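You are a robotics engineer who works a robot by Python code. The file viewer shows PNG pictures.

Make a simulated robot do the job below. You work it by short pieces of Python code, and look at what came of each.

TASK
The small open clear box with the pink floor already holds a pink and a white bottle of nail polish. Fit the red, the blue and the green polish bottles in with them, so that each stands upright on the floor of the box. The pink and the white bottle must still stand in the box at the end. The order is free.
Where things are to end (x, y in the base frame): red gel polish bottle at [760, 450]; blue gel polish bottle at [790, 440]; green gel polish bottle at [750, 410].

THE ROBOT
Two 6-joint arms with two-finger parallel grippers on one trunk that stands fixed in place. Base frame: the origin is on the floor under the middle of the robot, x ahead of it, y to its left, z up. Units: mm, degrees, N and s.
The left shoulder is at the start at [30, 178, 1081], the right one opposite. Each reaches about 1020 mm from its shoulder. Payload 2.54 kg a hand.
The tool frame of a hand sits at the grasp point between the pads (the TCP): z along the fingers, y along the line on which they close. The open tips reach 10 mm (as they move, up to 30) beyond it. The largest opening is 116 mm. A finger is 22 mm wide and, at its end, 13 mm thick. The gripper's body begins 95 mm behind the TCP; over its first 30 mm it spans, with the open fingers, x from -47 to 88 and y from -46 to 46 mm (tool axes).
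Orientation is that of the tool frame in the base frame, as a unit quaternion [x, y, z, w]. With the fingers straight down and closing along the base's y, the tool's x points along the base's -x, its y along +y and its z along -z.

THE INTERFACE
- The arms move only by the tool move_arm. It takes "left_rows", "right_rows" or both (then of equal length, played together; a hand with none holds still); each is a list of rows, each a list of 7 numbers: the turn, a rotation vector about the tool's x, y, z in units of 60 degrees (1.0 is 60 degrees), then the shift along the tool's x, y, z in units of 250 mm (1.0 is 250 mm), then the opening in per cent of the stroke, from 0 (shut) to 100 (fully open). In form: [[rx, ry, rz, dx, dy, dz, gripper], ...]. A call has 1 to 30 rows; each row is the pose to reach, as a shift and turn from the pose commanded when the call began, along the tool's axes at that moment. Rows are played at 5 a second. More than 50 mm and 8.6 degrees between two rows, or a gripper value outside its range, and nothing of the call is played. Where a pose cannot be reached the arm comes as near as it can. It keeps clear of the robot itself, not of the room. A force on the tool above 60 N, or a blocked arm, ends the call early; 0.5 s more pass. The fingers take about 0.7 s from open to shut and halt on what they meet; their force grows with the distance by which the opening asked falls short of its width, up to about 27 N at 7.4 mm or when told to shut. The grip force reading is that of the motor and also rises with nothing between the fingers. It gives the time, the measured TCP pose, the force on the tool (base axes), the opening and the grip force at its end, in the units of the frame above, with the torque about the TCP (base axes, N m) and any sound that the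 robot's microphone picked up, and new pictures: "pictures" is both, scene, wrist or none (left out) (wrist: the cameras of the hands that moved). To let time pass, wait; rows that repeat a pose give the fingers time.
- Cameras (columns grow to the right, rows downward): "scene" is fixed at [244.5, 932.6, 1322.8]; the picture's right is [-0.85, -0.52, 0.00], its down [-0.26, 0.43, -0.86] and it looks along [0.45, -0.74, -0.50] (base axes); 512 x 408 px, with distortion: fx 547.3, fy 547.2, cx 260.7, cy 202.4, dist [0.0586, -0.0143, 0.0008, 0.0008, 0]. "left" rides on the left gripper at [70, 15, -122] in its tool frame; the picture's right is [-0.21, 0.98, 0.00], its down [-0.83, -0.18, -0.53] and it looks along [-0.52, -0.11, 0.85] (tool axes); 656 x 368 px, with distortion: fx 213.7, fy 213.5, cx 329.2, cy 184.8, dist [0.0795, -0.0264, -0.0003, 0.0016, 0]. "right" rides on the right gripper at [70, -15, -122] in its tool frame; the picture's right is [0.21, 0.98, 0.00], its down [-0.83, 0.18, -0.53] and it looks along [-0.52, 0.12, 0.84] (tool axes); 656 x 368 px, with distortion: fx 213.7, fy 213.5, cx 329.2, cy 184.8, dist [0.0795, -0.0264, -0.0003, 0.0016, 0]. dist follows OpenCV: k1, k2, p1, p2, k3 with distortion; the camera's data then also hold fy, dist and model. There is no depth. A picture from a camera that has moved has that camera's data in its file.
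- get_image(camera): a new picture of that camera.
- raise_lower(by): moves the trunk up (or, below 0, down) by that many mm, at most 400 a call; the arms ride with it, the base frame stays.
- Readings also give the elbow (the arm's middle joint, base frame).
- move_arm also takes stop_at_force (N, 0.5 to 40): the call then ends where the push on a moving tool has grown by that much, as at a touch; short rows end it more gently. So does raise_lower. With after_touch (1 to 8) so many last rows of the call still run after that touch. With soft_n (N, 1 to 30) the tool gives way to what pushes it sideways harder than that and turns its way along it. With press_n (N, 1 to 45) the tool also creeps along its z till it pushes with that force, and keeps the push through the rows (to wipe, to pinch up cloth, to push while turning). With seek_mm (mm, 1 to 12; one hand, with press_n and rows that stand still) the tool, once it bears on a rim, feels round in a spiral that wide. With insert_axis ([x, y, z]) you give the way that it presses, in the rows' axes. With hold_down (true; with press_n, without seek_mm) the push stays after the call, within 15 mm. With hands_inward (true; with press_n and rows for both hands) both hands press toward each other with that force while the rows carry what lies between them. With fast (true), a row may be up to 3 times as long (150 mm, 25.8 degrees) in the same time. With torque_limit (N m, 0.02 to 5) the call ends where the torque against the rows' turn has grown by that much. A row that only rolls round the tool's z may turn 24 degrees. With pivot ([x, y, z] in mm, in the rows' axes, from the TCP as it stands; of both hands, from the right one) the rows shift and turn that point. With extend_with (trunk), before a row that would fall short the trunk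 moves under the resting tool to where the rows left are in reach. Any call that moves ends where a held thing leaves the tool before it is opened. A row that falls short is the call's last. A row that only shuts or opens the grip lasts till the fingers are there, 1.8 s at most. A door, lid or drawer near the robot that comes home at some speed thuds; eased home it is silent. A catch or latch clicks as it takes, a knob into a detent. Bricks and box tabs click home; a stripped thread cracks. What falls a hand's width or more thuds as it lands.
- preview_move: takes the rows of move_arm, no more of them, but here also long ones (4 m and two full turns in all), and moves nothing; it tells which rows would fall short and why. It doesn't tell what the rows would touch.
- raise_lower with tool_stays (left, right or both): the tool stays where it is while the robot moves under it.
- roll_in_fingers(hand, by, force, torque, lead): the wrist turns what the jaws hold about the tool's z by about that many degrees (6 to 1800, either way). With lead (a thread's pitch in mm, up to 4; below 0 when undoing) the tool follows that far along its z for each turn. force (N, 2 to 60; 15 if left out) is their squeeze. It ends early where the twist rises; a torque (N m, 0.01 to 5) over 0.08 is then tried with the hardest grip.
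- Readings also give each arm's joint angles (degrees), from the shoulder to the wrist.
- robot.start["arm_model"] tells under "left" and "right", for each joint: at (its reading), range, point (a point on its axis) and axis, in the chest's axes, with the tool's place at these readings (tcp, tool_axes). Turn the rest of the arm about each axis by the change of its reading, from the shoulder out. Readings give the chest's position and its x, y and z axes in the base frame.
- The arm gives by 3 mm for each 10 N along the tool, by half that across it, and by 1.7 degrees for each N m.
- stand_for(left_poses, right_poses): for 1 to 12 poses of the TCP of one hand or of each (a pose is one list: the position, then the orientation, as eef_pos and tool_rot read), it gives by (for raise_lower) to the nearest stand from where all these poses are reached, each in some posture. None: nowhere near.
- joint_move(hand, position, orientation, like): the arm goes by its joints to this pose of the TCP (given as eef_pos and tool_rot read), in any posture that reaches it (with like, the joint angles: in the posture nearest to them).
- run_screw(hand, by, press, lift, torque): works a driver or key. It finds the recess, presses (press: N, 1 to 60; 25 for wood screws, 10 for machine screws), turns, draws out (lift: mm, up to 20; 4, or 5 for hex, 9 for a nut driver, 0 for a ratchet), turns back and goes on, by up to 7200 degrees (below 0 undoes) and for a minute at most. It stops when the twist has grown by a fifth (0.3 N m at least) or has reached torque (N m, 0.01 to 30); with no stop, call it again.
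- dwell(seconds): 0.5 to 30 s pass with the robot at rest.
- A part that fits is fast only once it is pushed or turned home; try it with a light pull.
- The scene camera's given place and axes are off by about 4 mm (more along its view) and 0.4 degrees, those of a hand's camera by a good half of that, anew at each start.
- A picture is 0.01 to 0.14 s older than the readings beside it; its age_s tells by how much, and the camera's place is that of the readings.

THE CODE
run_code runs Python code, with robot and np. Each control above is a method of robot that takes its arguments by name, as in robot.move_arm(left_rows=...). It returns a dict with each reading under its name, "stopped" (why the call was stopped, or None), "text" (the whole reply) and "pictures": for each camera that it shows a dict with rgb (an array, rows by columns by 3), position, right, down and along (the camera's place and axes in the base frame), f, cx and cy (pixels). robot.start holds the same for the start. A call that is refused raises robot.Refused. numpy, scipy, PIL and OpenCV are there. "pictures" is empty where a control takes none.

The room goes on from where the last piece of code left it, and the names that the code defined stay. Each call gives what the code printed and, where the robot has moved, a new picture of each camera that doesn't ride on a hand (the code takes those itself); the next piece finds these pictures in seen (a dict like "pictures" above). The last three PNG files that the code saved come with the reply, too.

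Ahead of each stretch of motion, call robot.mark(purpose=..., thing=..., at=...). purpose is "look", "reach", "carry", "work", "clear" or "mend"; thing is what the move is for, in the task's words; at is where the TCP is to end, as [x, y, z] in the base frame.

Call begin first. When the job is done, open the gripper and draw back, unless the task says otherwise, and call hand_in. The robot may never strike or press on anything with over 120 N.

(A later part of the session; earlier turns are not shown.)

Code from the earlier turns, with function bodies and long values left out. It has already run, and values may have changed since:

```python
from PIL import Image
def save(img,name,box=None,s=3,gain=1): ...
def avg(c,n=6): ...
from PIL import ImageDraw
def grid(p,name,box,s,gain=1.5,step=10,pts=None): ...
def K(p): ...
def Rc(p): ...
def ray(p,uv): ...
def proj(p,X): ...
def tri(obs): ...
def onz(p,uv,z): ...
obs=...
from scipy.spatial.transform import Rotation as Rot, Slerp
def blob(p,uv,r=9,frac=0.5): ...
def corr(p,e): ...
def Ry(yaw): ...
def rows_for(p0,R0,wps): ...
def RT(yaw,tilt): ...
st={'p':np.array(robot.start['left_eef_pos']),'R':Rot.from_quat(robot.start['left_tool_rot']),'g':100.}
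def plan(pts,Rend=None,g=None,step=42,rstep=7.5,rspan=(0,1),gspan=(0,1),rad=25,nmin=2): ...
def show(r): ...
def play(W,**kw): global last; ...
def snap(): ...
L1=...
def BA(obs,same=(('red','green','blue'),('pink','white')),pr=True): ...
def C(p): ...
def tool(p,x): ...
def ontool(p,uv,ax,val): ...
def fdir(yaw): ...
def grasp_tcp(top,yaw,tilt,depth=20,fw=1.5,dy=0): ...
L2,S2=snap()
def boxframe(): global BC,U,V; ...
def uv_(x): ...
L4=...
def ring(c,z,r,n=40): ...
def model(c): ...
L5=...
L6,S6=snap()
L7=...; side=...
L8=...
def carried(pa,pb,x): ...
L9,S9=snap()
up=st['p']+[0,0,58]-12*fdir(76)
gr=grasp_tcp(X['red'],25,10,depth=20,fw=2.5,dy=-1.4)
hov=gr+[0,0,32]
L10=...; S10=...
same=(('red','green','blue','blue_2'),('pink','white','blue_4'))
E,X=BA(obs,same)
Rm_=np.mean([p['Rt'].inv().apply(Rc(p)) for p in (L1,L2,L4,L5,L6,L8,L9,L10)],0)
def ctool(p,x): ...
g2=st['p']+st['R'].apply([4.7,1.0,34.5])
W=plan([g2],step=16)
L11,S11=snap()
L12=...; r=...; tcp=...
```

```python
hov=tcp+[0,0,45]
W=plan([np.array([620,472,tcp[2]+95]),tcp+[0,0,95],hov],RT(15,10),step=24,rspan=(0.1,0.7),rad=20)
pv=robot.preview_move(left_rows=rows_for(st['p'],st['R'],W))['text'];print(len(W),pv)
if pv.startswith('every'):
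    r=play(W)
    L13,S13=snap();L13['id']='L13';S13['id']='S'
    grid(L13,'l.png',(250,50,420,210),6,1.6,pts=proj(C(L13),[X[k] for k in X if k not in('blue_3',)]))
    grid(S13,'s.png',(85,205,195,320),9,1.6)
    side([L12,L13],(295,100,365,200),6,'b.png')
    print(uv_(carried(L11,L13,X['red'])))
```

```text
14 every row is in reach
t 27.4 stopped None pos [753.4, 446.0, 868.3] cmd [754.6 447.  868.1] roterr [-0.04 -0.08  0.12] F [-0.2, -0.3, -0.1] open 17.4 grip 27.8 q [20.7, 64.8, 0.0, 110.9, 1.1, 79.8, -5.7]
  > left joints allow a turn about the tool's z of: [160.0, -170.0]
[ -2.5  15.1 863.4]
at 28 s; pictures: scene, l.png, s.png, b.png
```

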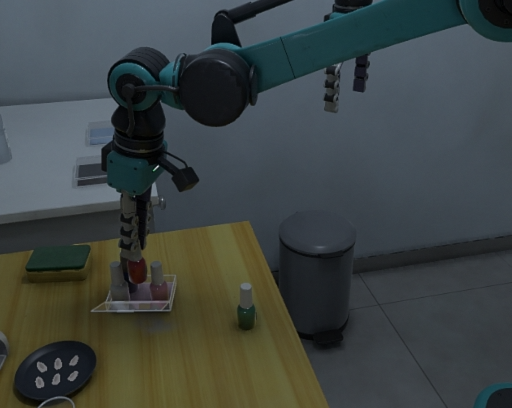

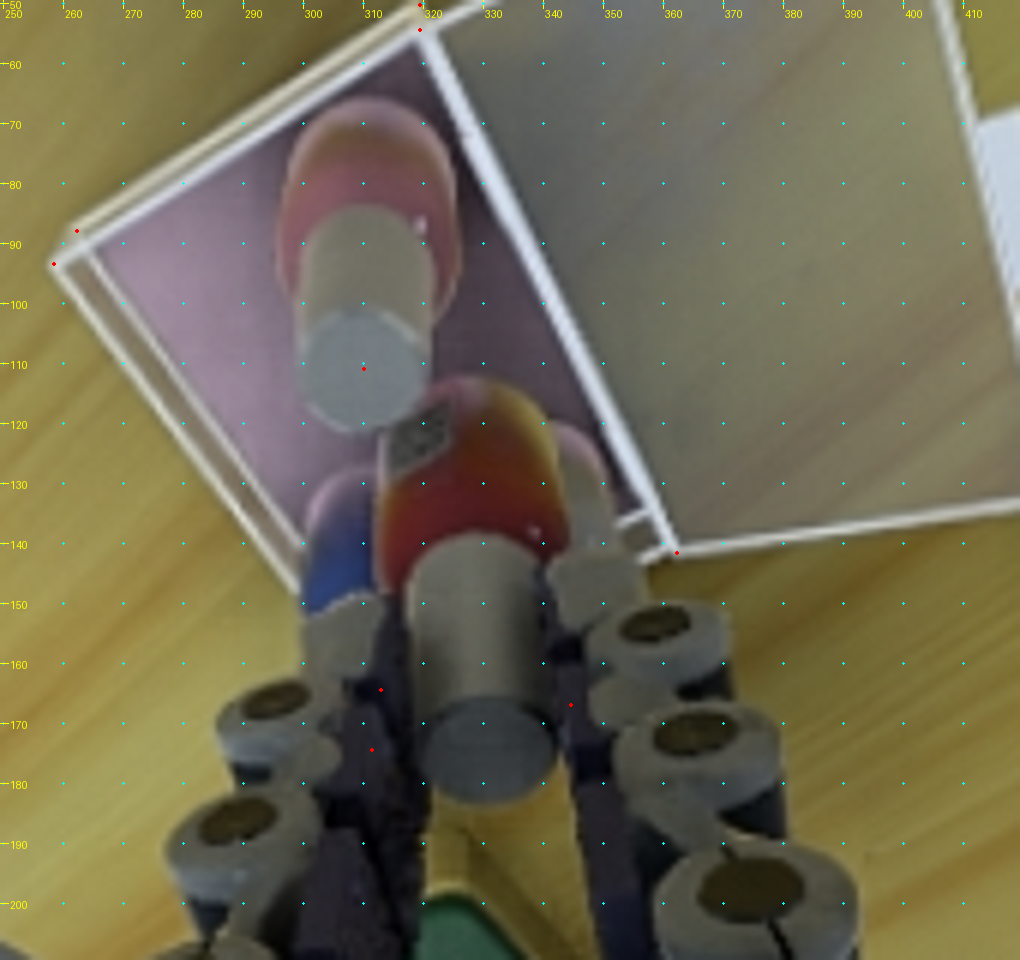

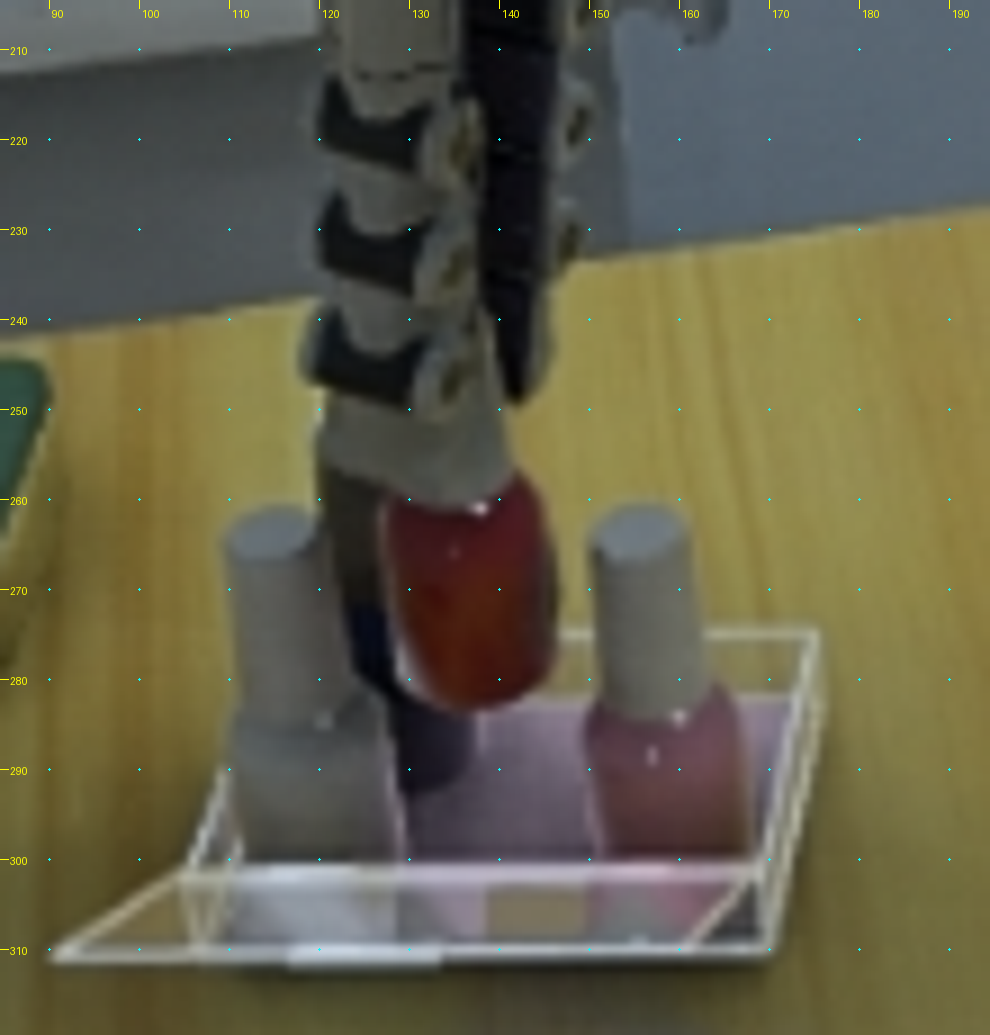

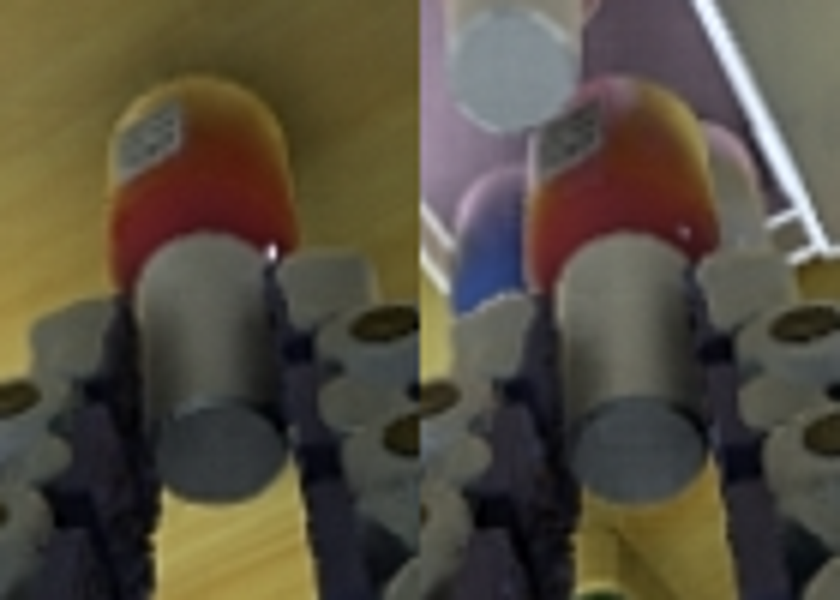

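```python
obs['red'].append((L11,(331.2,174.4)))
obs['pink'].append((L13,(309.8,111.3)));obs['rim hinge +x'].append((L13,(361.8,141.6)));obs['rim near-right(-x,-y)'].append((L13,(258.7,93.6)));obs['rim hinge -x'].append((L13,(319.5,54.8)))
E,X=BA(obs,same,pr=False);boxframe()
top=carried(L11,L13,X['red']);bot=carried(L11,L13,X['red']-[0,0,74])
print(uv_(top),uv_(bot),uv_(X['pink']),uv_(X['white']),uv_(X['rim hinge -x']),uv_(X['rim hinge +x']))
def sil(c,r=14): return [c+s*r*fdir(47)-[0,0,d] for s in(-1,1) for d in range(43,72,4)]+ring(c,c[2]-74,12,16)
grid(S13,'s.png',(100,245,180,315),14,1.9,pts=proj(C(S13),sil(top)+sil(X['pink'])+sil(X['white'])))
```

```text
[ -2.7  16.2 863. ] [ -2.6  15.9 789. ] [-31.6  15.3 816.6] [ 30.5  15.1 816.4] [-49.3  34.4 757.1] [ 49.7  34.3 758.1]
at 28 s; pictures: s.png
```

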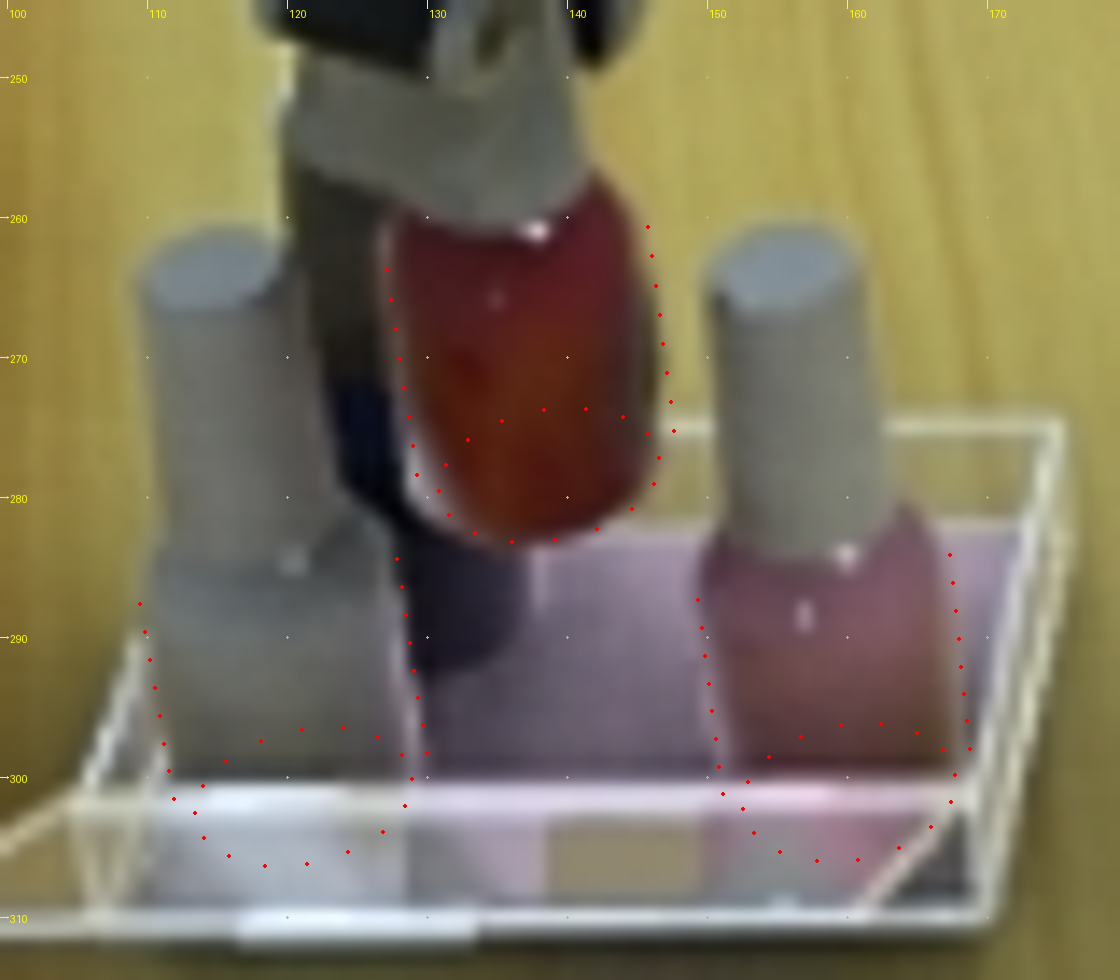

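```python
a=st['p']+1.7*U-0.7*V
W=[(a+[0,0,-d],st['R'],0) for d in (8,20,32,41,45,47)]
r=play(W,stop_at_force=3)
L14,S14=snap();L14['id']='L14';S14['id']='S'
top2=carried(L11,L14,X['red']);print(uv_(top2))
grid(L14,'l.png',(240,50,420,210),6,1.6,pts=proj(C(L14),[X[k] for k in X if k not in('blue_3',)]))
grid(S14,'s.png',(85,225,195,320),9,1.8,pts=proj(C(S14),sil(top2)))
side([L13,L14],(295,100,365,200),6,'b.png')
```

```text
t 30.4 stopped stopped in row 6 (left hand): the force on the tool changed by as much as was asked; the commanded pose now lies on the row's line, as far along as the tool got pos [756.0, 446.4, 823.0] cmd [756.4 447.3 821.1] roterr [-0.16 -0.1   0.11] F [-0.1, 0.0, 0.3] open 17.4 grip 27.0 q [20.7, 69.3, 0.0, 114.8, 1.1, 79.9, -5.7]
  > left joints allow a turn about the tool's z of: [160.0, -170.0]
  > stopped in row 6 (left hand): the force on the tool changed by as much as was asked; the commanded pose now lies on the row's line, as far along as the tool got
[ -0.3  15.6 816.9]
at 30 s; pictures: scene, l.png, s.png, b.png
```

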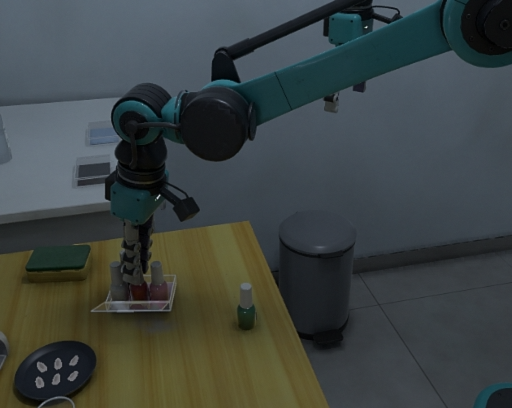

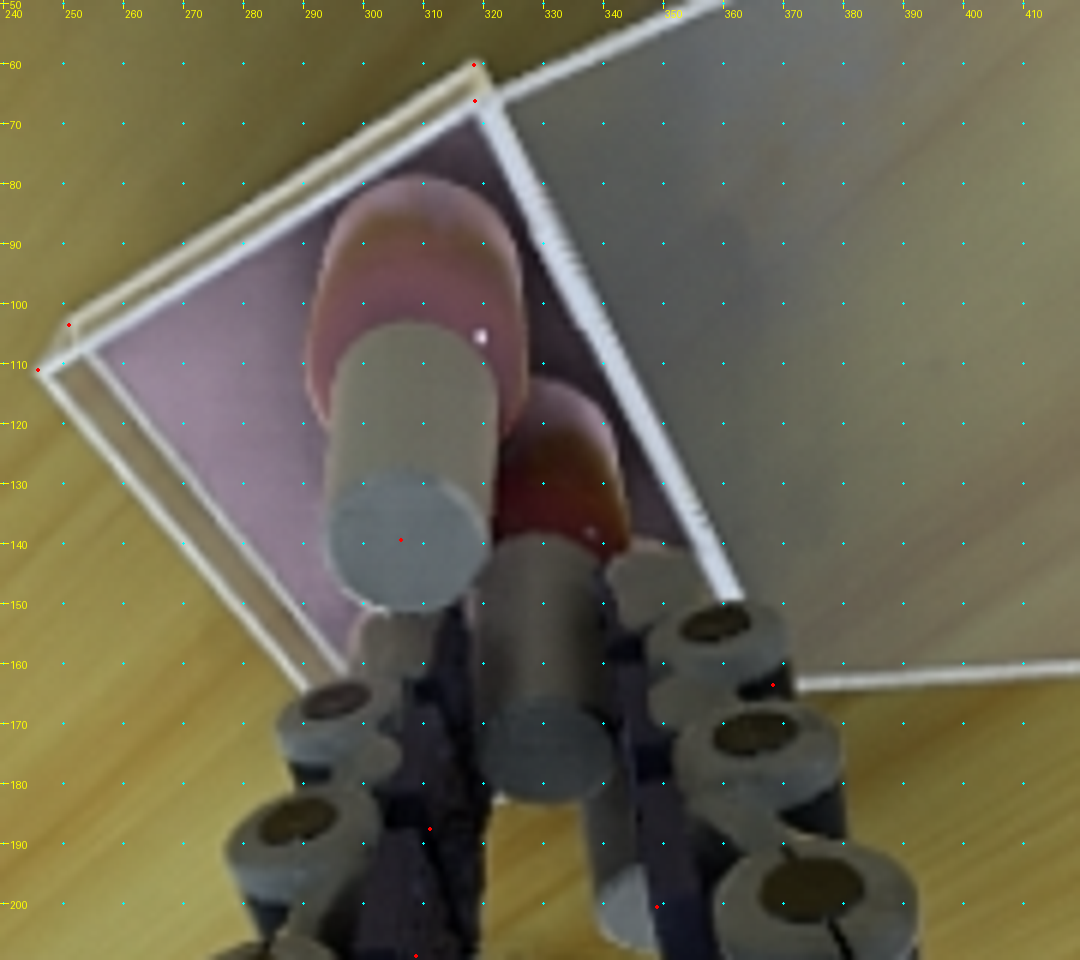

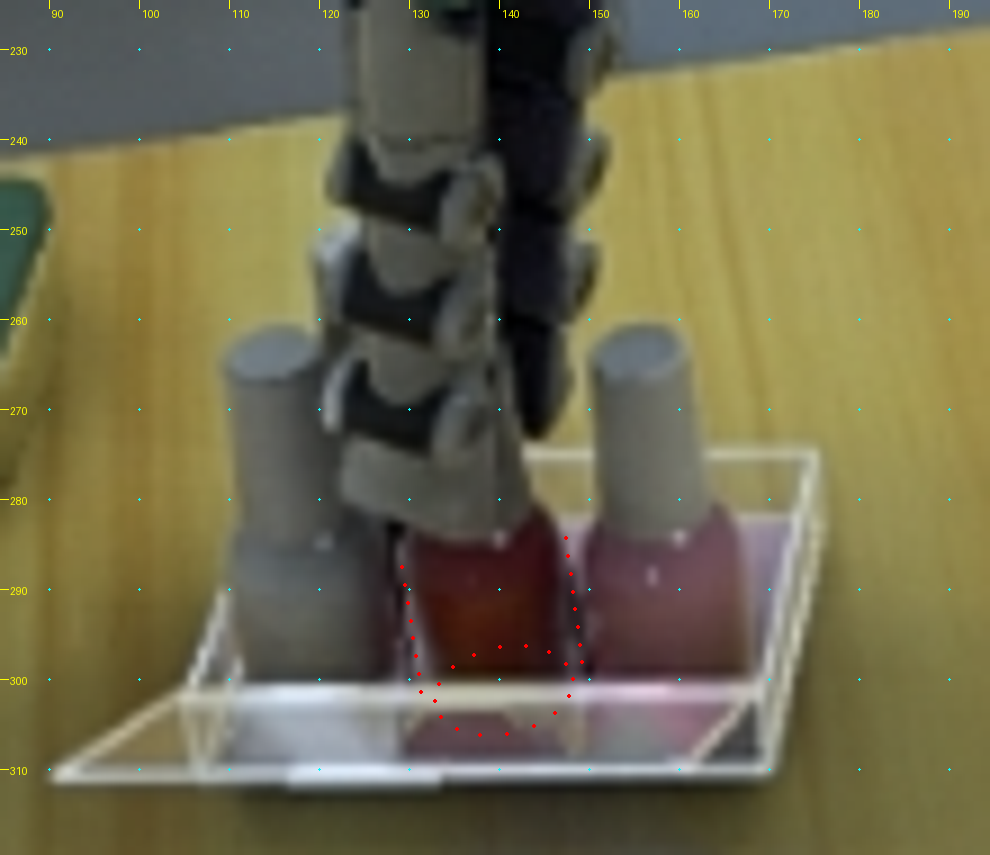

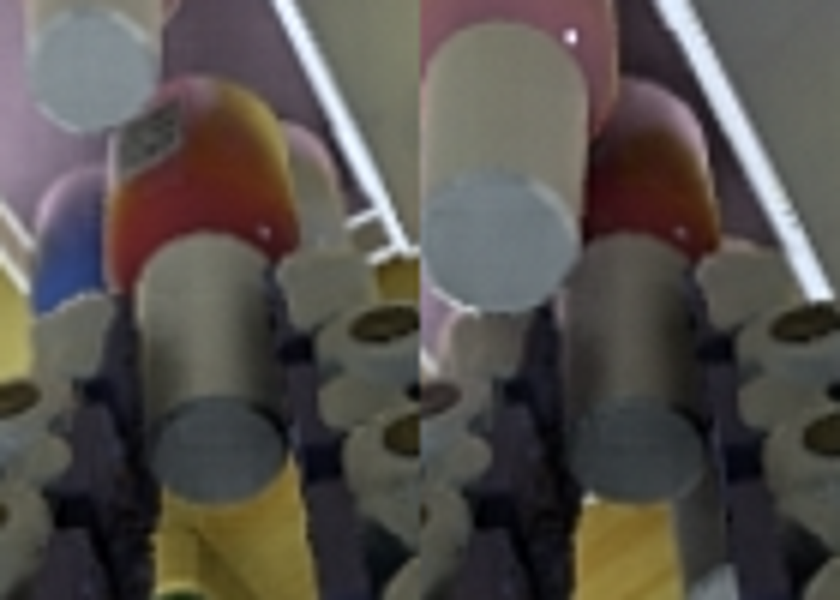

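```python
up=st['p']+[0,0,52]
robot.mark(purpose='clear',thing='red gel polish bottle',at=[float(v) for v in up])
W=[(st['p'],st['R'],24)]; st['g']=24
W+=plan([up],step=24)
r=play(W)
gg=grasp_tcp(X['green'],-20,11,depth=20,fw=2.5,dy=-1.4); hov=gg+[0,0,32]
if not r['stopped']:
    W=plan([gg+[25,5,54],hov],RT(-20,11),32,rspan=(0,.92),rad=30)
    pv=robot.preview_move(left_rows=rows_for(st['p'],st['R'],W+[([751,409,823],RT(-55,11),32)]))['text'];print(len(W),pv,gg)
    print(robot.stand_for(left_poses=[[751,409,z,*map(float,RT(-55,11).as_quat())] for z in (822,865)])['text'])
    if pv.startswith('every'):
        robot.mark(purpose='reach',thing='green gel polish bottle',at=[float(v) for v in gg])
        r=play(W)
        L15,S15=snap();L15['id']='L15';S15['id']='S'
        grid(L15,'l.png',(275,80,400,200),8,1.6,pts=proj(C(L15),ring(X['green'],X['green'][2],8.2)))
        grid(S15,'s.png',(85,235,270,345),6,1.6)
```

```text
t 32.1 stopped None pos [754.8, 445.1, 875.3] cmd [756.  446.4 875. ] roterr [-0.17  0.03  0.09] F [-0.2, 0.6, -0.3] open 27.5 grip 0.1 q [20.7, 64.6, 0.0, 109.7, 1.2, 80.0, -5.7]
  > left joints allow a turn about the tool's z of: [160.0, -170.0]
8 every row is in reach [582.3 402.6 821.6]
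by: None
t 34.3 stopped None pos [579.4, 401.9, 853.3] cmd [582.3 402.6 853.6] roterr [ 0.01 -0.31  0.1 ] F [-0.2, -0.5, -0.5] open 36.2 grip 0.2 q [25.5, 42.3, 0.0, 138.5, 7.9, 81.7, -45.9]
  > left joints allow a turn about the tool's z of: [120.0, -210.0]
at 34 s; pictures: scene, l.png, s.png
```

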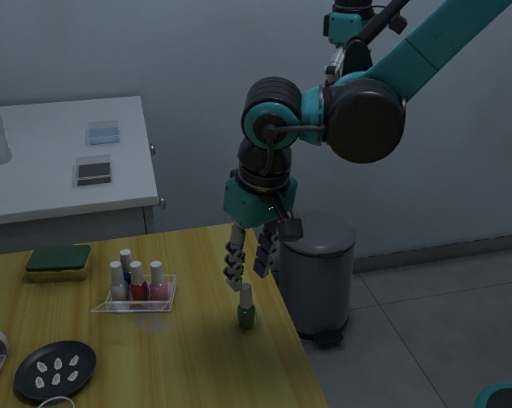

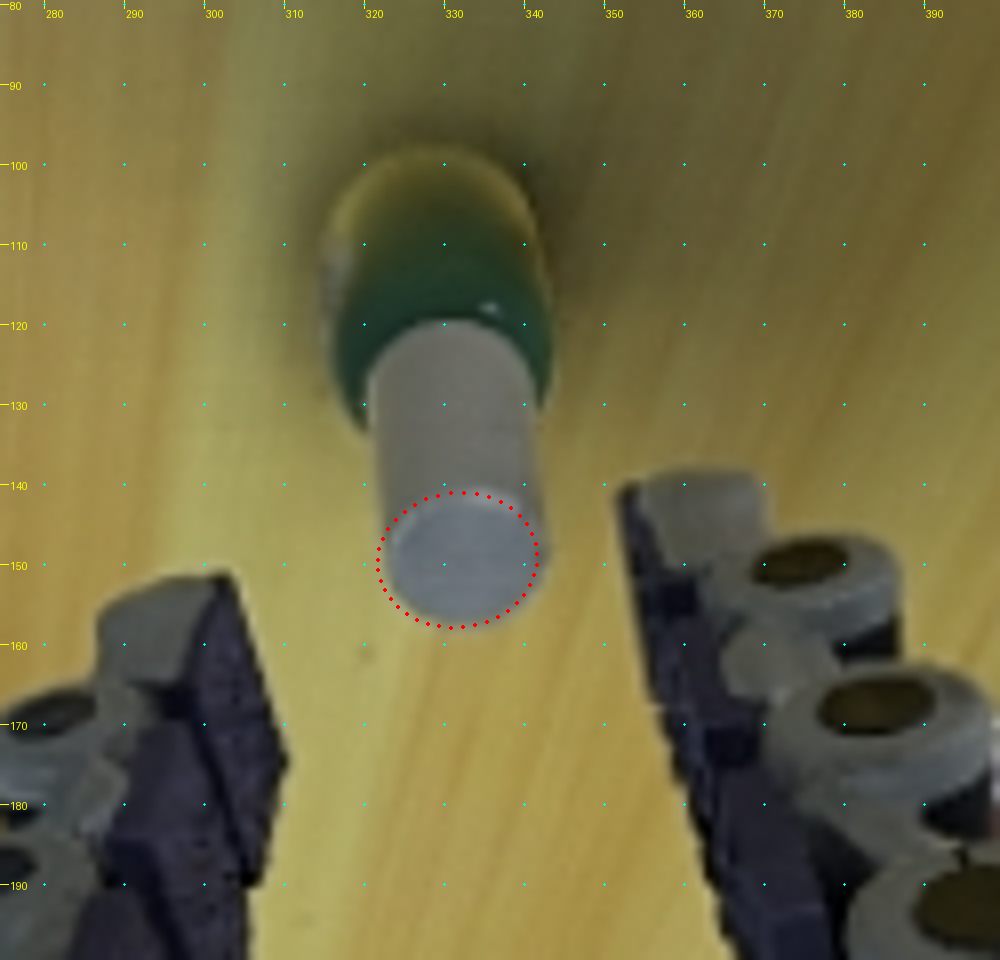

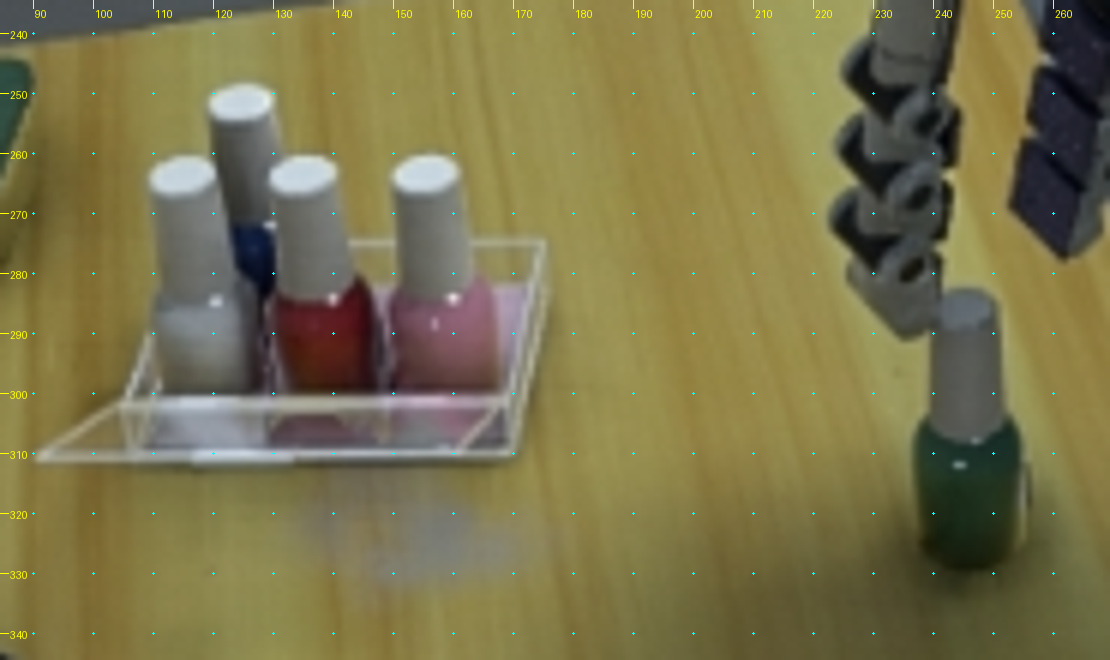

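```python
obs['green'].append((L15,(332.8,149.4)))
obs['pink'].append((L14,(307.4,139.8)));obs['rim near-right(-x,-y)'].append((L14,(246.3,111.3)))
obs['red_2']=[(L14,(331.2,174.4)),(S15,blob(S15,(135,263.6),9)[0])]
same=(('red','green','blue','blue_2'),('pink','white','blue_4','red_2'))
E,X=BA(obs,same,pr=False);boxframe()
for k in ('pink','white','blue_4','red_2'): print(k,X[k],uv_(X[k]))
print('green',X['green'],ctool(L15,X['green']),'held red',ctool(L11,X['red']))
tg=BC-26.5*U-16*V+[0,0,X['pink'][2]];print(tg)
for t in (11,12,13,14,15):
  for y in (-55,-52):
    g_=grasp_tcp(tg,y,t,20,2.5,-1.4)
    print(t,y,g_,robot.stand_for(left_poses=[[*map(float,g_+[0,0,dz]),*map(float,RT(y,t).as_quat())] for dz in (0,50)])['text'])
```

```text
pink [730.9 430.9 816.7] [-31.5  15.3 816.7]
white [783.9 462.9 816.6] [ 30.5  15.  816.6]
blue_4 [793.5 431.6 816.8] [ 22.3 -16.7 816.8]
red_2 [757.8 447.  816.6] [ -0.1  15.1 816.6]
green [585.8 403.  813.7] [ 1.6  2.9 42.3] held red [-1.7  0.6  7.1]
[751.5 406.7 816.7]
11 -55 [748.6 408.3 824.6] by: None
11 -52 [748.5 408.2 824.6] by: 0.0
12 -55 [748.3 408.7 824.5] by: None
12 -52 [748.2 408.6 824.5] by: 0.0
13 -55 [748.1 409.1 824.4] by: 0.0
13 -52 [747.9 409.  824.4] by: 0.0
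14 -55 [747.8 409.5 824.3] by: 0.0
14 -52 [747.6 409.3 824.3] by: 0.0
15 -55 [747.5 409.9 824.2] by: 0.0
15 -52 [747.3 409.7 824.2] by: 0.0
at 34 s; pictures: scene
```

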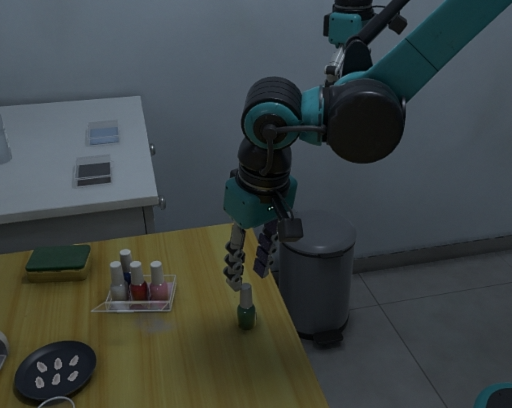

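```python
R13=RT(-20,13)
g2=st['p']+st['R'].apply(ctool(L15,X['green']))-R13.apply([-1.9,0.5,8.6])
W=plan([g2],R13,step=16,rspan=(0,.6)); W.append((g2,R13,0))
r=play(W)
L16,S16=snap();L16['id']='L16';S16['id']='S'
if 15<r['left_opening']<21:
    off=X['green']-L16['tcp']
    tcp=tg-Rot.from_euler('z',-54+20,degrees=True).apply(off); print(off,tg,tcp)
    robot.mark(purpose='carry',thing='green gel polish bottle',at=[float(v) for v in tcp])
    r=play(plan([g2+[0,0,14]],step=7))
    L17,S17=snap();L17['id']='L17';S17['id']='S'
    side([L16,L17],(295,100,365,200),7,'b.png')
    grid(L16,'l.png',(290,110,375,200),10,1.8,pts=proj(C(L16),ring(X['green'],X['green'][2],8.2)))
```

```text
t 36.1 stopped None pos [584.3, 404.1, 819.3] cmd [585.7 404.  819.8] roterr [-0.15  0.09  0.05] F [-0.5, -0.2, -0.1] open 18.0 grip 26.6 q [26.1, 46.9, 0.0, 142.8, 9.6, 81.0, -46.8]
  > left joints allow a turn about the tool's z of: [120.0, -210.0]
[ 1.5 -1.1 -5.6] [751.5 406.7 816.7] [750.8 408.5 822.2]
t 37.0 stopped None pos [584.8, 404.9, 833.3] cmd [585.7 404.  833.8] roterr [-0.15  0.09  0.05] F [0.5, 0.3, 0.3] open 18.0 grip 27.3 q [26.0, 45.3, 0.0, 141.0, 9.5, 81.0, -46.7]
  > left joints allow a turn about the tool's z of: [120.0, -210.0]
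at 37 s; pictures: scene, b.png, l.png
```

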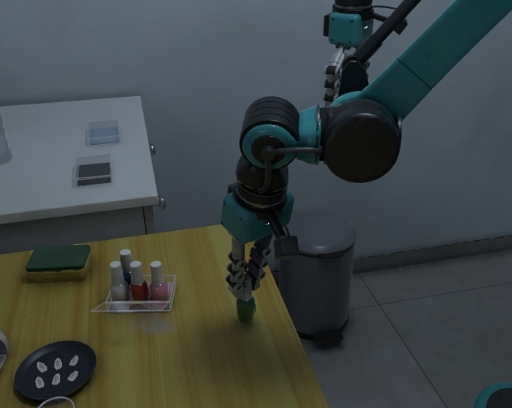

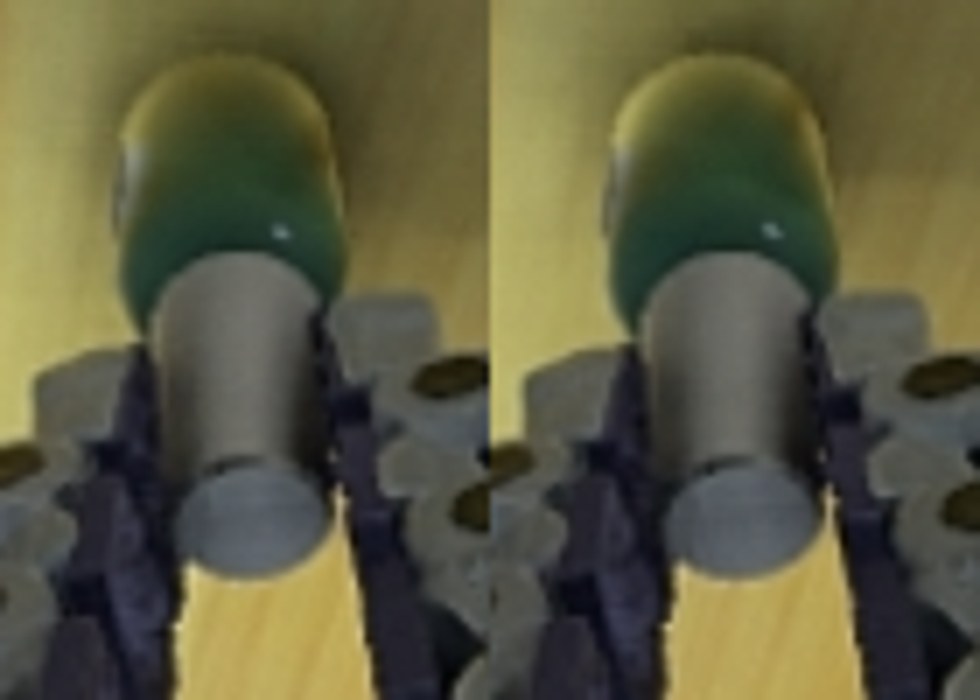

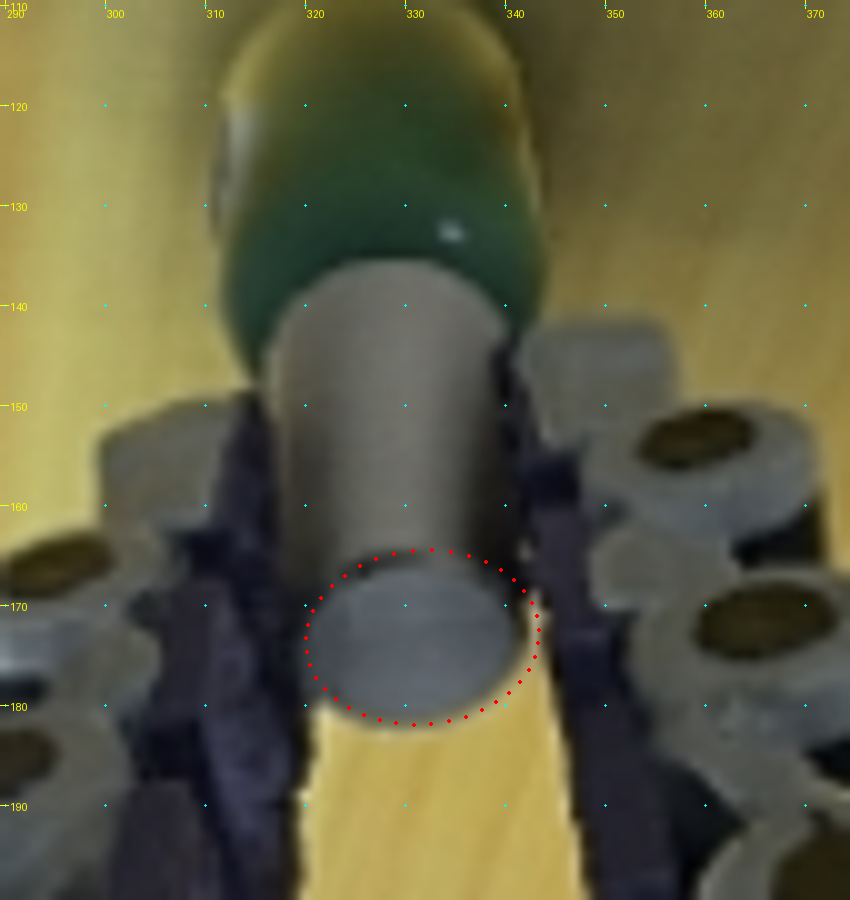

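```python
hov=tcp+[0,0,31]-1.5*V
W=plan([tcp-45*U-12*V+[0,0,37],hov],RT(-54,13),step=24,rspan=(0.0,0.85),rad=30)
pv=robot.preview_move(left_rows=rows_for(st['p'],st['R'],W))['text'];print(len(W),pv,[round(float(np.linalg.norm((w[0]-X['pink'])[:2]))) for w in W])
if pv.startswith('every'):
    r=play(W)
    L18,S18=snap();L18['id']='L18';S18['id']='S'
    top=carried(L16,L18,X['green']);print(uv_(top))
    grid(L18,'l.png',(280,40,450,200),6,1.6,pts=proj(C(L18),[X[k] for k in X if k not in('blue_3',)]))
    grid(S18,'s.png',(85,205,195,320),9,1.6,pts=proj(C(S18),sil(top)))
    side([L17,L18],(295,100,365,200),6,'b.png')
```

```text
10 every row is in reach [141, 128, 108, 90, 74, 63, 52, 40, 33, 31]
t 39.5 stopped None pos [751.2, 407.6, 852.5] cmd [751.6 407.2 853.2] roterr [ 0.13 -0.07  0.16] F [0.6, -0.2, -0.6] open 18.0 grip 27.1 q [21.6, 68.9, 0.0, 110.1, 12.5, 86.5, -75.9]
  > left joints allow a turn about the tool's z of: [90.0, -240.0]
[-26.6 -19.8 844.4]
at 40 s; pictures: scene, l.png, s.png, b.png
```

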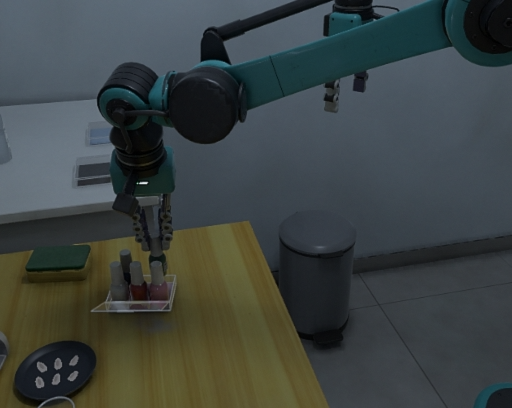

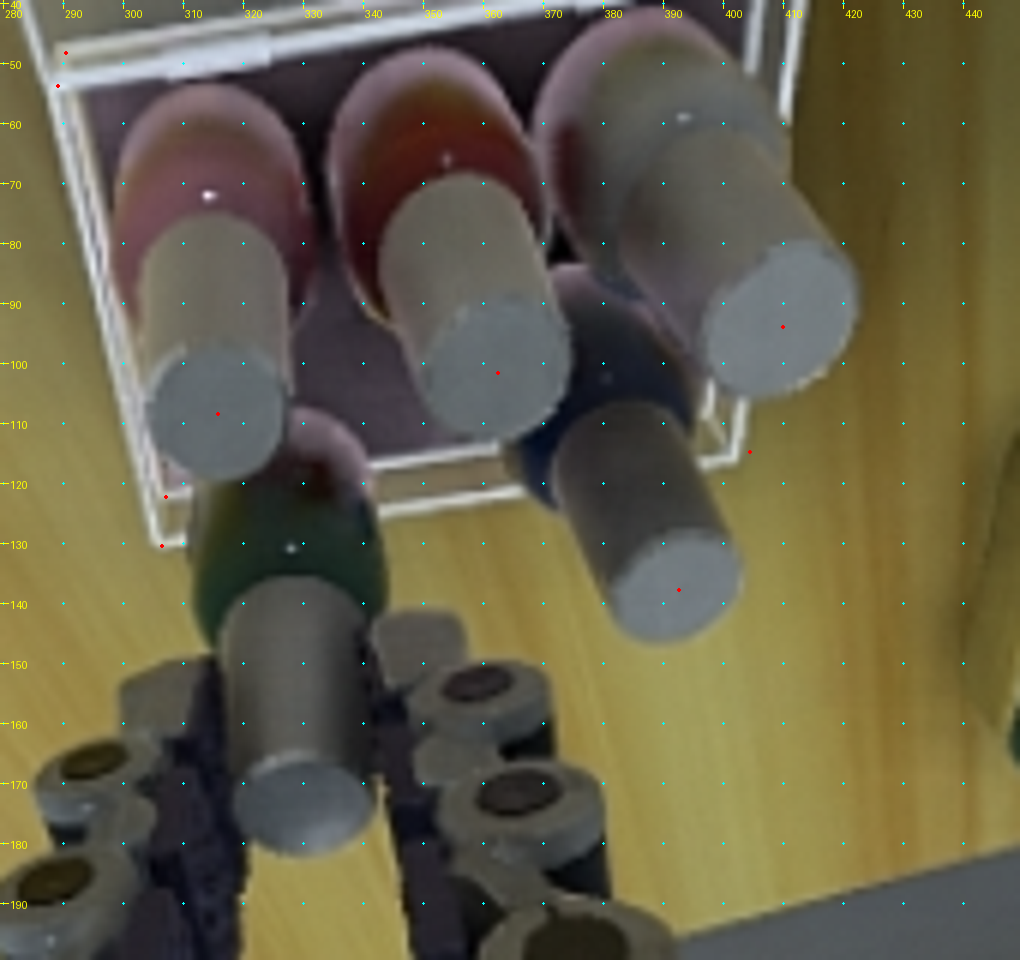

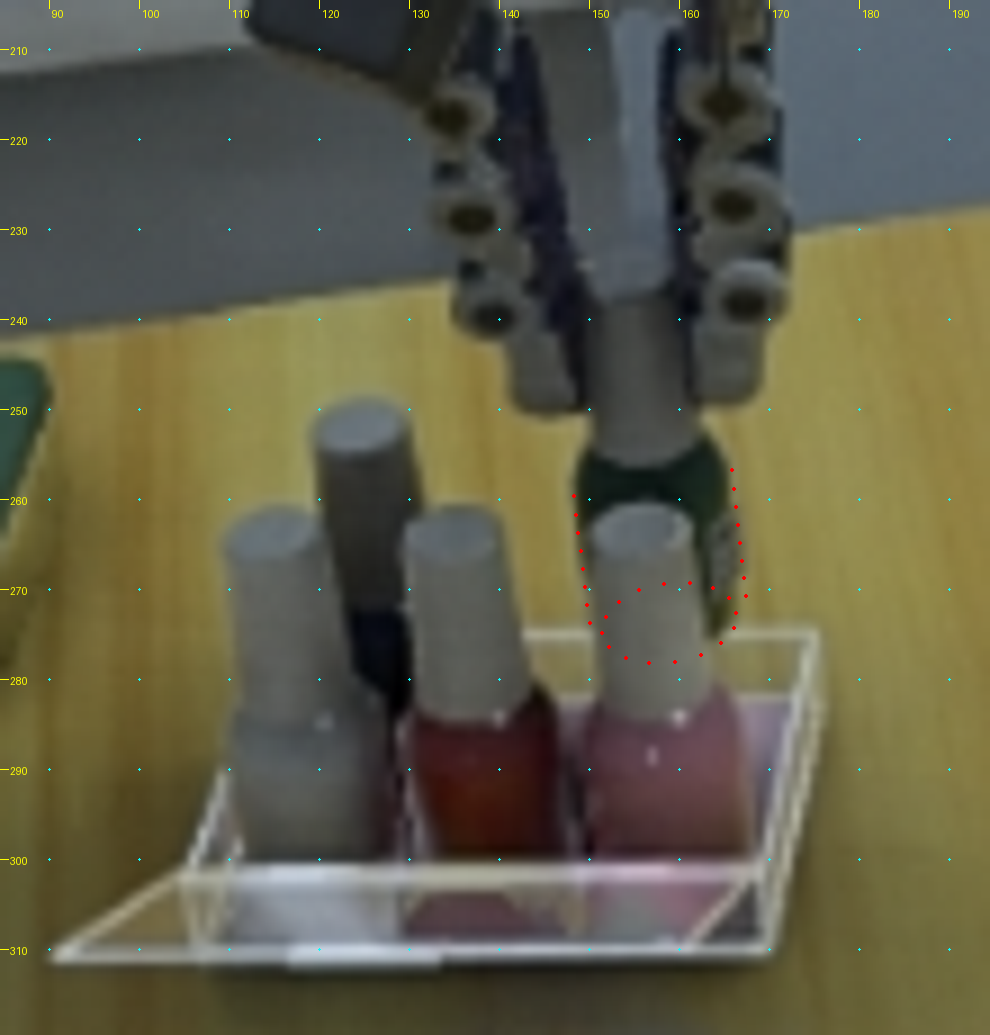

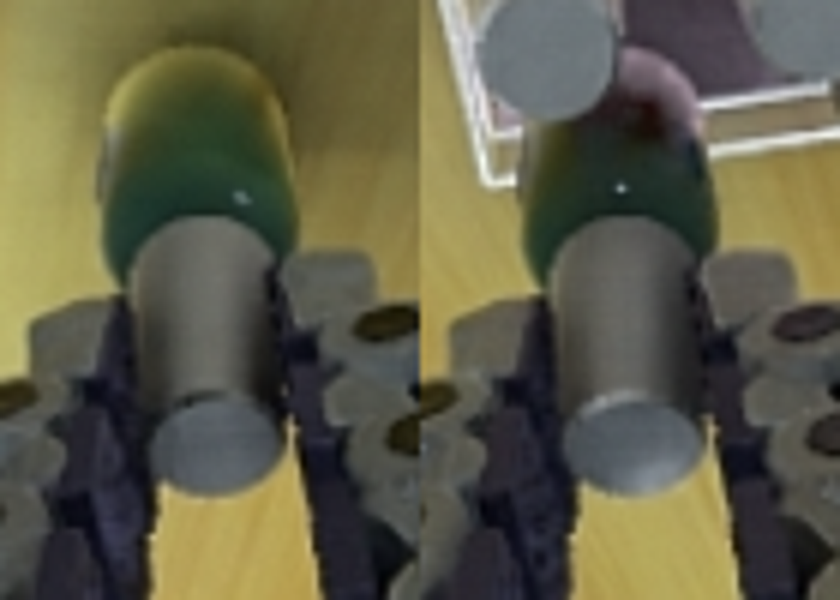

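```python
obs['green'].append((L16,(330.6,173.2)))
for k,uv in (('pink',(315.2,108.0)),('red_2',(362,100.5)),('white',(409.6,92.8)),('blue_4',(392,137)),('rim near-right(-x,-y)',(305.7,130.6)),('rim +x-y',(402.3,116)),('rim hinge -x',(288,53.7))): obs[k].append((L18,uv))
obs['green_2']=[(L18,(330.4,173.2)),(S18,(154,234.6))]
E,X=BA(obs,same,pr=False);boxframe()
for k in X: print(k,uv_(X[k]))
print(uv_(carried(L16,L18,X['green'])),uv_(carried(L16,L18,X['green']-[0,0,74])),ctool(L16,X['green']),E['L16'],E['L18'])
```

```text
pink [-31.5  15.4 816.4]
white [ 30.7  15.2 816.2]
green [-169.8   67.1  813.4]
red [-135.5  137.1  813.4]
blue [ -64.5 -154.2  813.4]
rim near-right(-x,-y) [-49.8 -34.3 757. ]
rim hinge -x [-49.4  34.3 757. ]
rim hinge +x [ 49.8  34.3 757.9]
bot hinge -x [-49.4  34.4 740.5]
bot -x-y [-49.2 -34.  740.6]
lid -x [-48.7  95.7 793.8]
lid +x [ 50.1  95.7 794. ]
rim +x-y [ 48.8 -34.4 757.3]
f1 [ -74.3 -172.1  852.7]
blue_2 [ -65.5 -150.   813.4]
blue_3 [ 23.3 -17.  844.8]
blue_4 [ 22.3 -16.6 816.4]
red_2 [ -0.   15.2 816.3]
green_2 [-26.8 -15.4 849.2]
[-26.9 -19.9 844.2] [-26.6 -20.  770.2] [-1.8  0.3  9.2] [ 0.5  0.1  0.   0.  -0.  -0. ] [-0.   0.3  0.   0.  -0.  -0.1]
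at 40 s; pictures: none, as the robot has not moved
```

```python
for p in (L1,L2,L4,L5,L6,L7,L8,L9,L10,L11,L12,L13,L14,L15,L16,L17,L18): print(p['id'],tool(p,p['position']),tool(p,C(p)['position']))
from scipy.ndimage import map_coordinates
def crop_pts(p,box,s,sets,gain=1.9):
    im=Image.fromarray(np.clip(p['rgb']*gain,0,255).astype(np.uint8)).crop(box); im=im.resize((im.width*s,im.height*s),Image.BICUBIC); d=ImageDraw.Draw(im)
    for pts,col in sets:
        for u,v in proj(C(p),pts):
            X_=(u-box[0]+.5)*s;Y=(v-box[1]+.5)*s; d.ellipse([X_-1,Y-1,X_+1,Y+1],fill=col)
    return np.array(im)
def model(c): return ring(c,c[2],8.2)+ring(c,c[2]-33,9.7)+ring(c,c[2]-72,13.3)
A_=carried(L16,L18,X['green']); o,d=ray(C(L18),(330.4,173.2)); B_=A_-4.5*d; print(uv_(B_))
bx=(305,100,352,190)
Image.fromarray(np.hstack([crop_pts(L14,bx,10,[(model(X['red_2']),(255,255,0))]),crop_pts(L18,bx,10,[(model(A_),(255,255,0))]),crop_pts(L18,bx,10,[(model(B_),(0,255,255))])])).save('l.png')
bx=(132,225,172,292)
Image.fromarray(np.hstack([crop_pts(S18,bx,15,[(model(q)[:80]+model(X['pink'])[:80],c)]) for q,c in((A_,(255,255,0)),(B_,(0,255,255)))])).save('s.png')
grid(L16,'b.png',(330,160,530,320),6,1.6,pts=proj(C(L16),[X[k] for k in X if k not in('blue_3','green_2')]))
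```

```text
L1 [  69.4   14.9 -121.1] [  70.8   13.9 -123.6]
L2 [  69.2   14.6 -122.3] [  70.6   13.8 -124.7]
L4 [  70.5   15.9 -121. ] [  71.3   14.9 -122.9]
L5 [  69.4   16.6 -120.8] [  70.1   15.2 -123.4]
L6 [  69.3   15.7 -120.4] [  70.4   14.3 -122.7]
L7 [  69.4   14.5 -121.5] [  70.3   13.2 -124. ]
L8 [  71.8   17.2 -121.4] [  72.3   15.9 -123.8]
L9 [  70.7   16.4 -121.3] [  71.6   14.7 -123.5]
L10 [  69.5   16.8 -119.7] [  70.    15.1 -122.6]
L11 [  69.7   15.4 -119.4] [  70.3   13.8 -122.1]
L12 [  70.2   15.7 -120.7] [  71.    14.5 -123.2]
L13 [  69.8   15.4 -121.1] [  70.7   14.5 -123.6]
L14 [  70.1   15.8 -120.4] [  71.2   14.4 -123.2]
L15 [  70.    16.1 -121.6] [  70.9   14.4 -124.1]
L16 [  70.7   14.8 -122.7] [  71.4   14.  -125.3]
L17 [  69.9   13.1 -121.7] [  70.7   11.8 -124.2]
L18 [  68.7   14.9 -119.5] [  69.3   13.6 -122.1]
[-26.7 -16.9 847.6]
at 40 s; pictures: l.png, s.png, b.png
```

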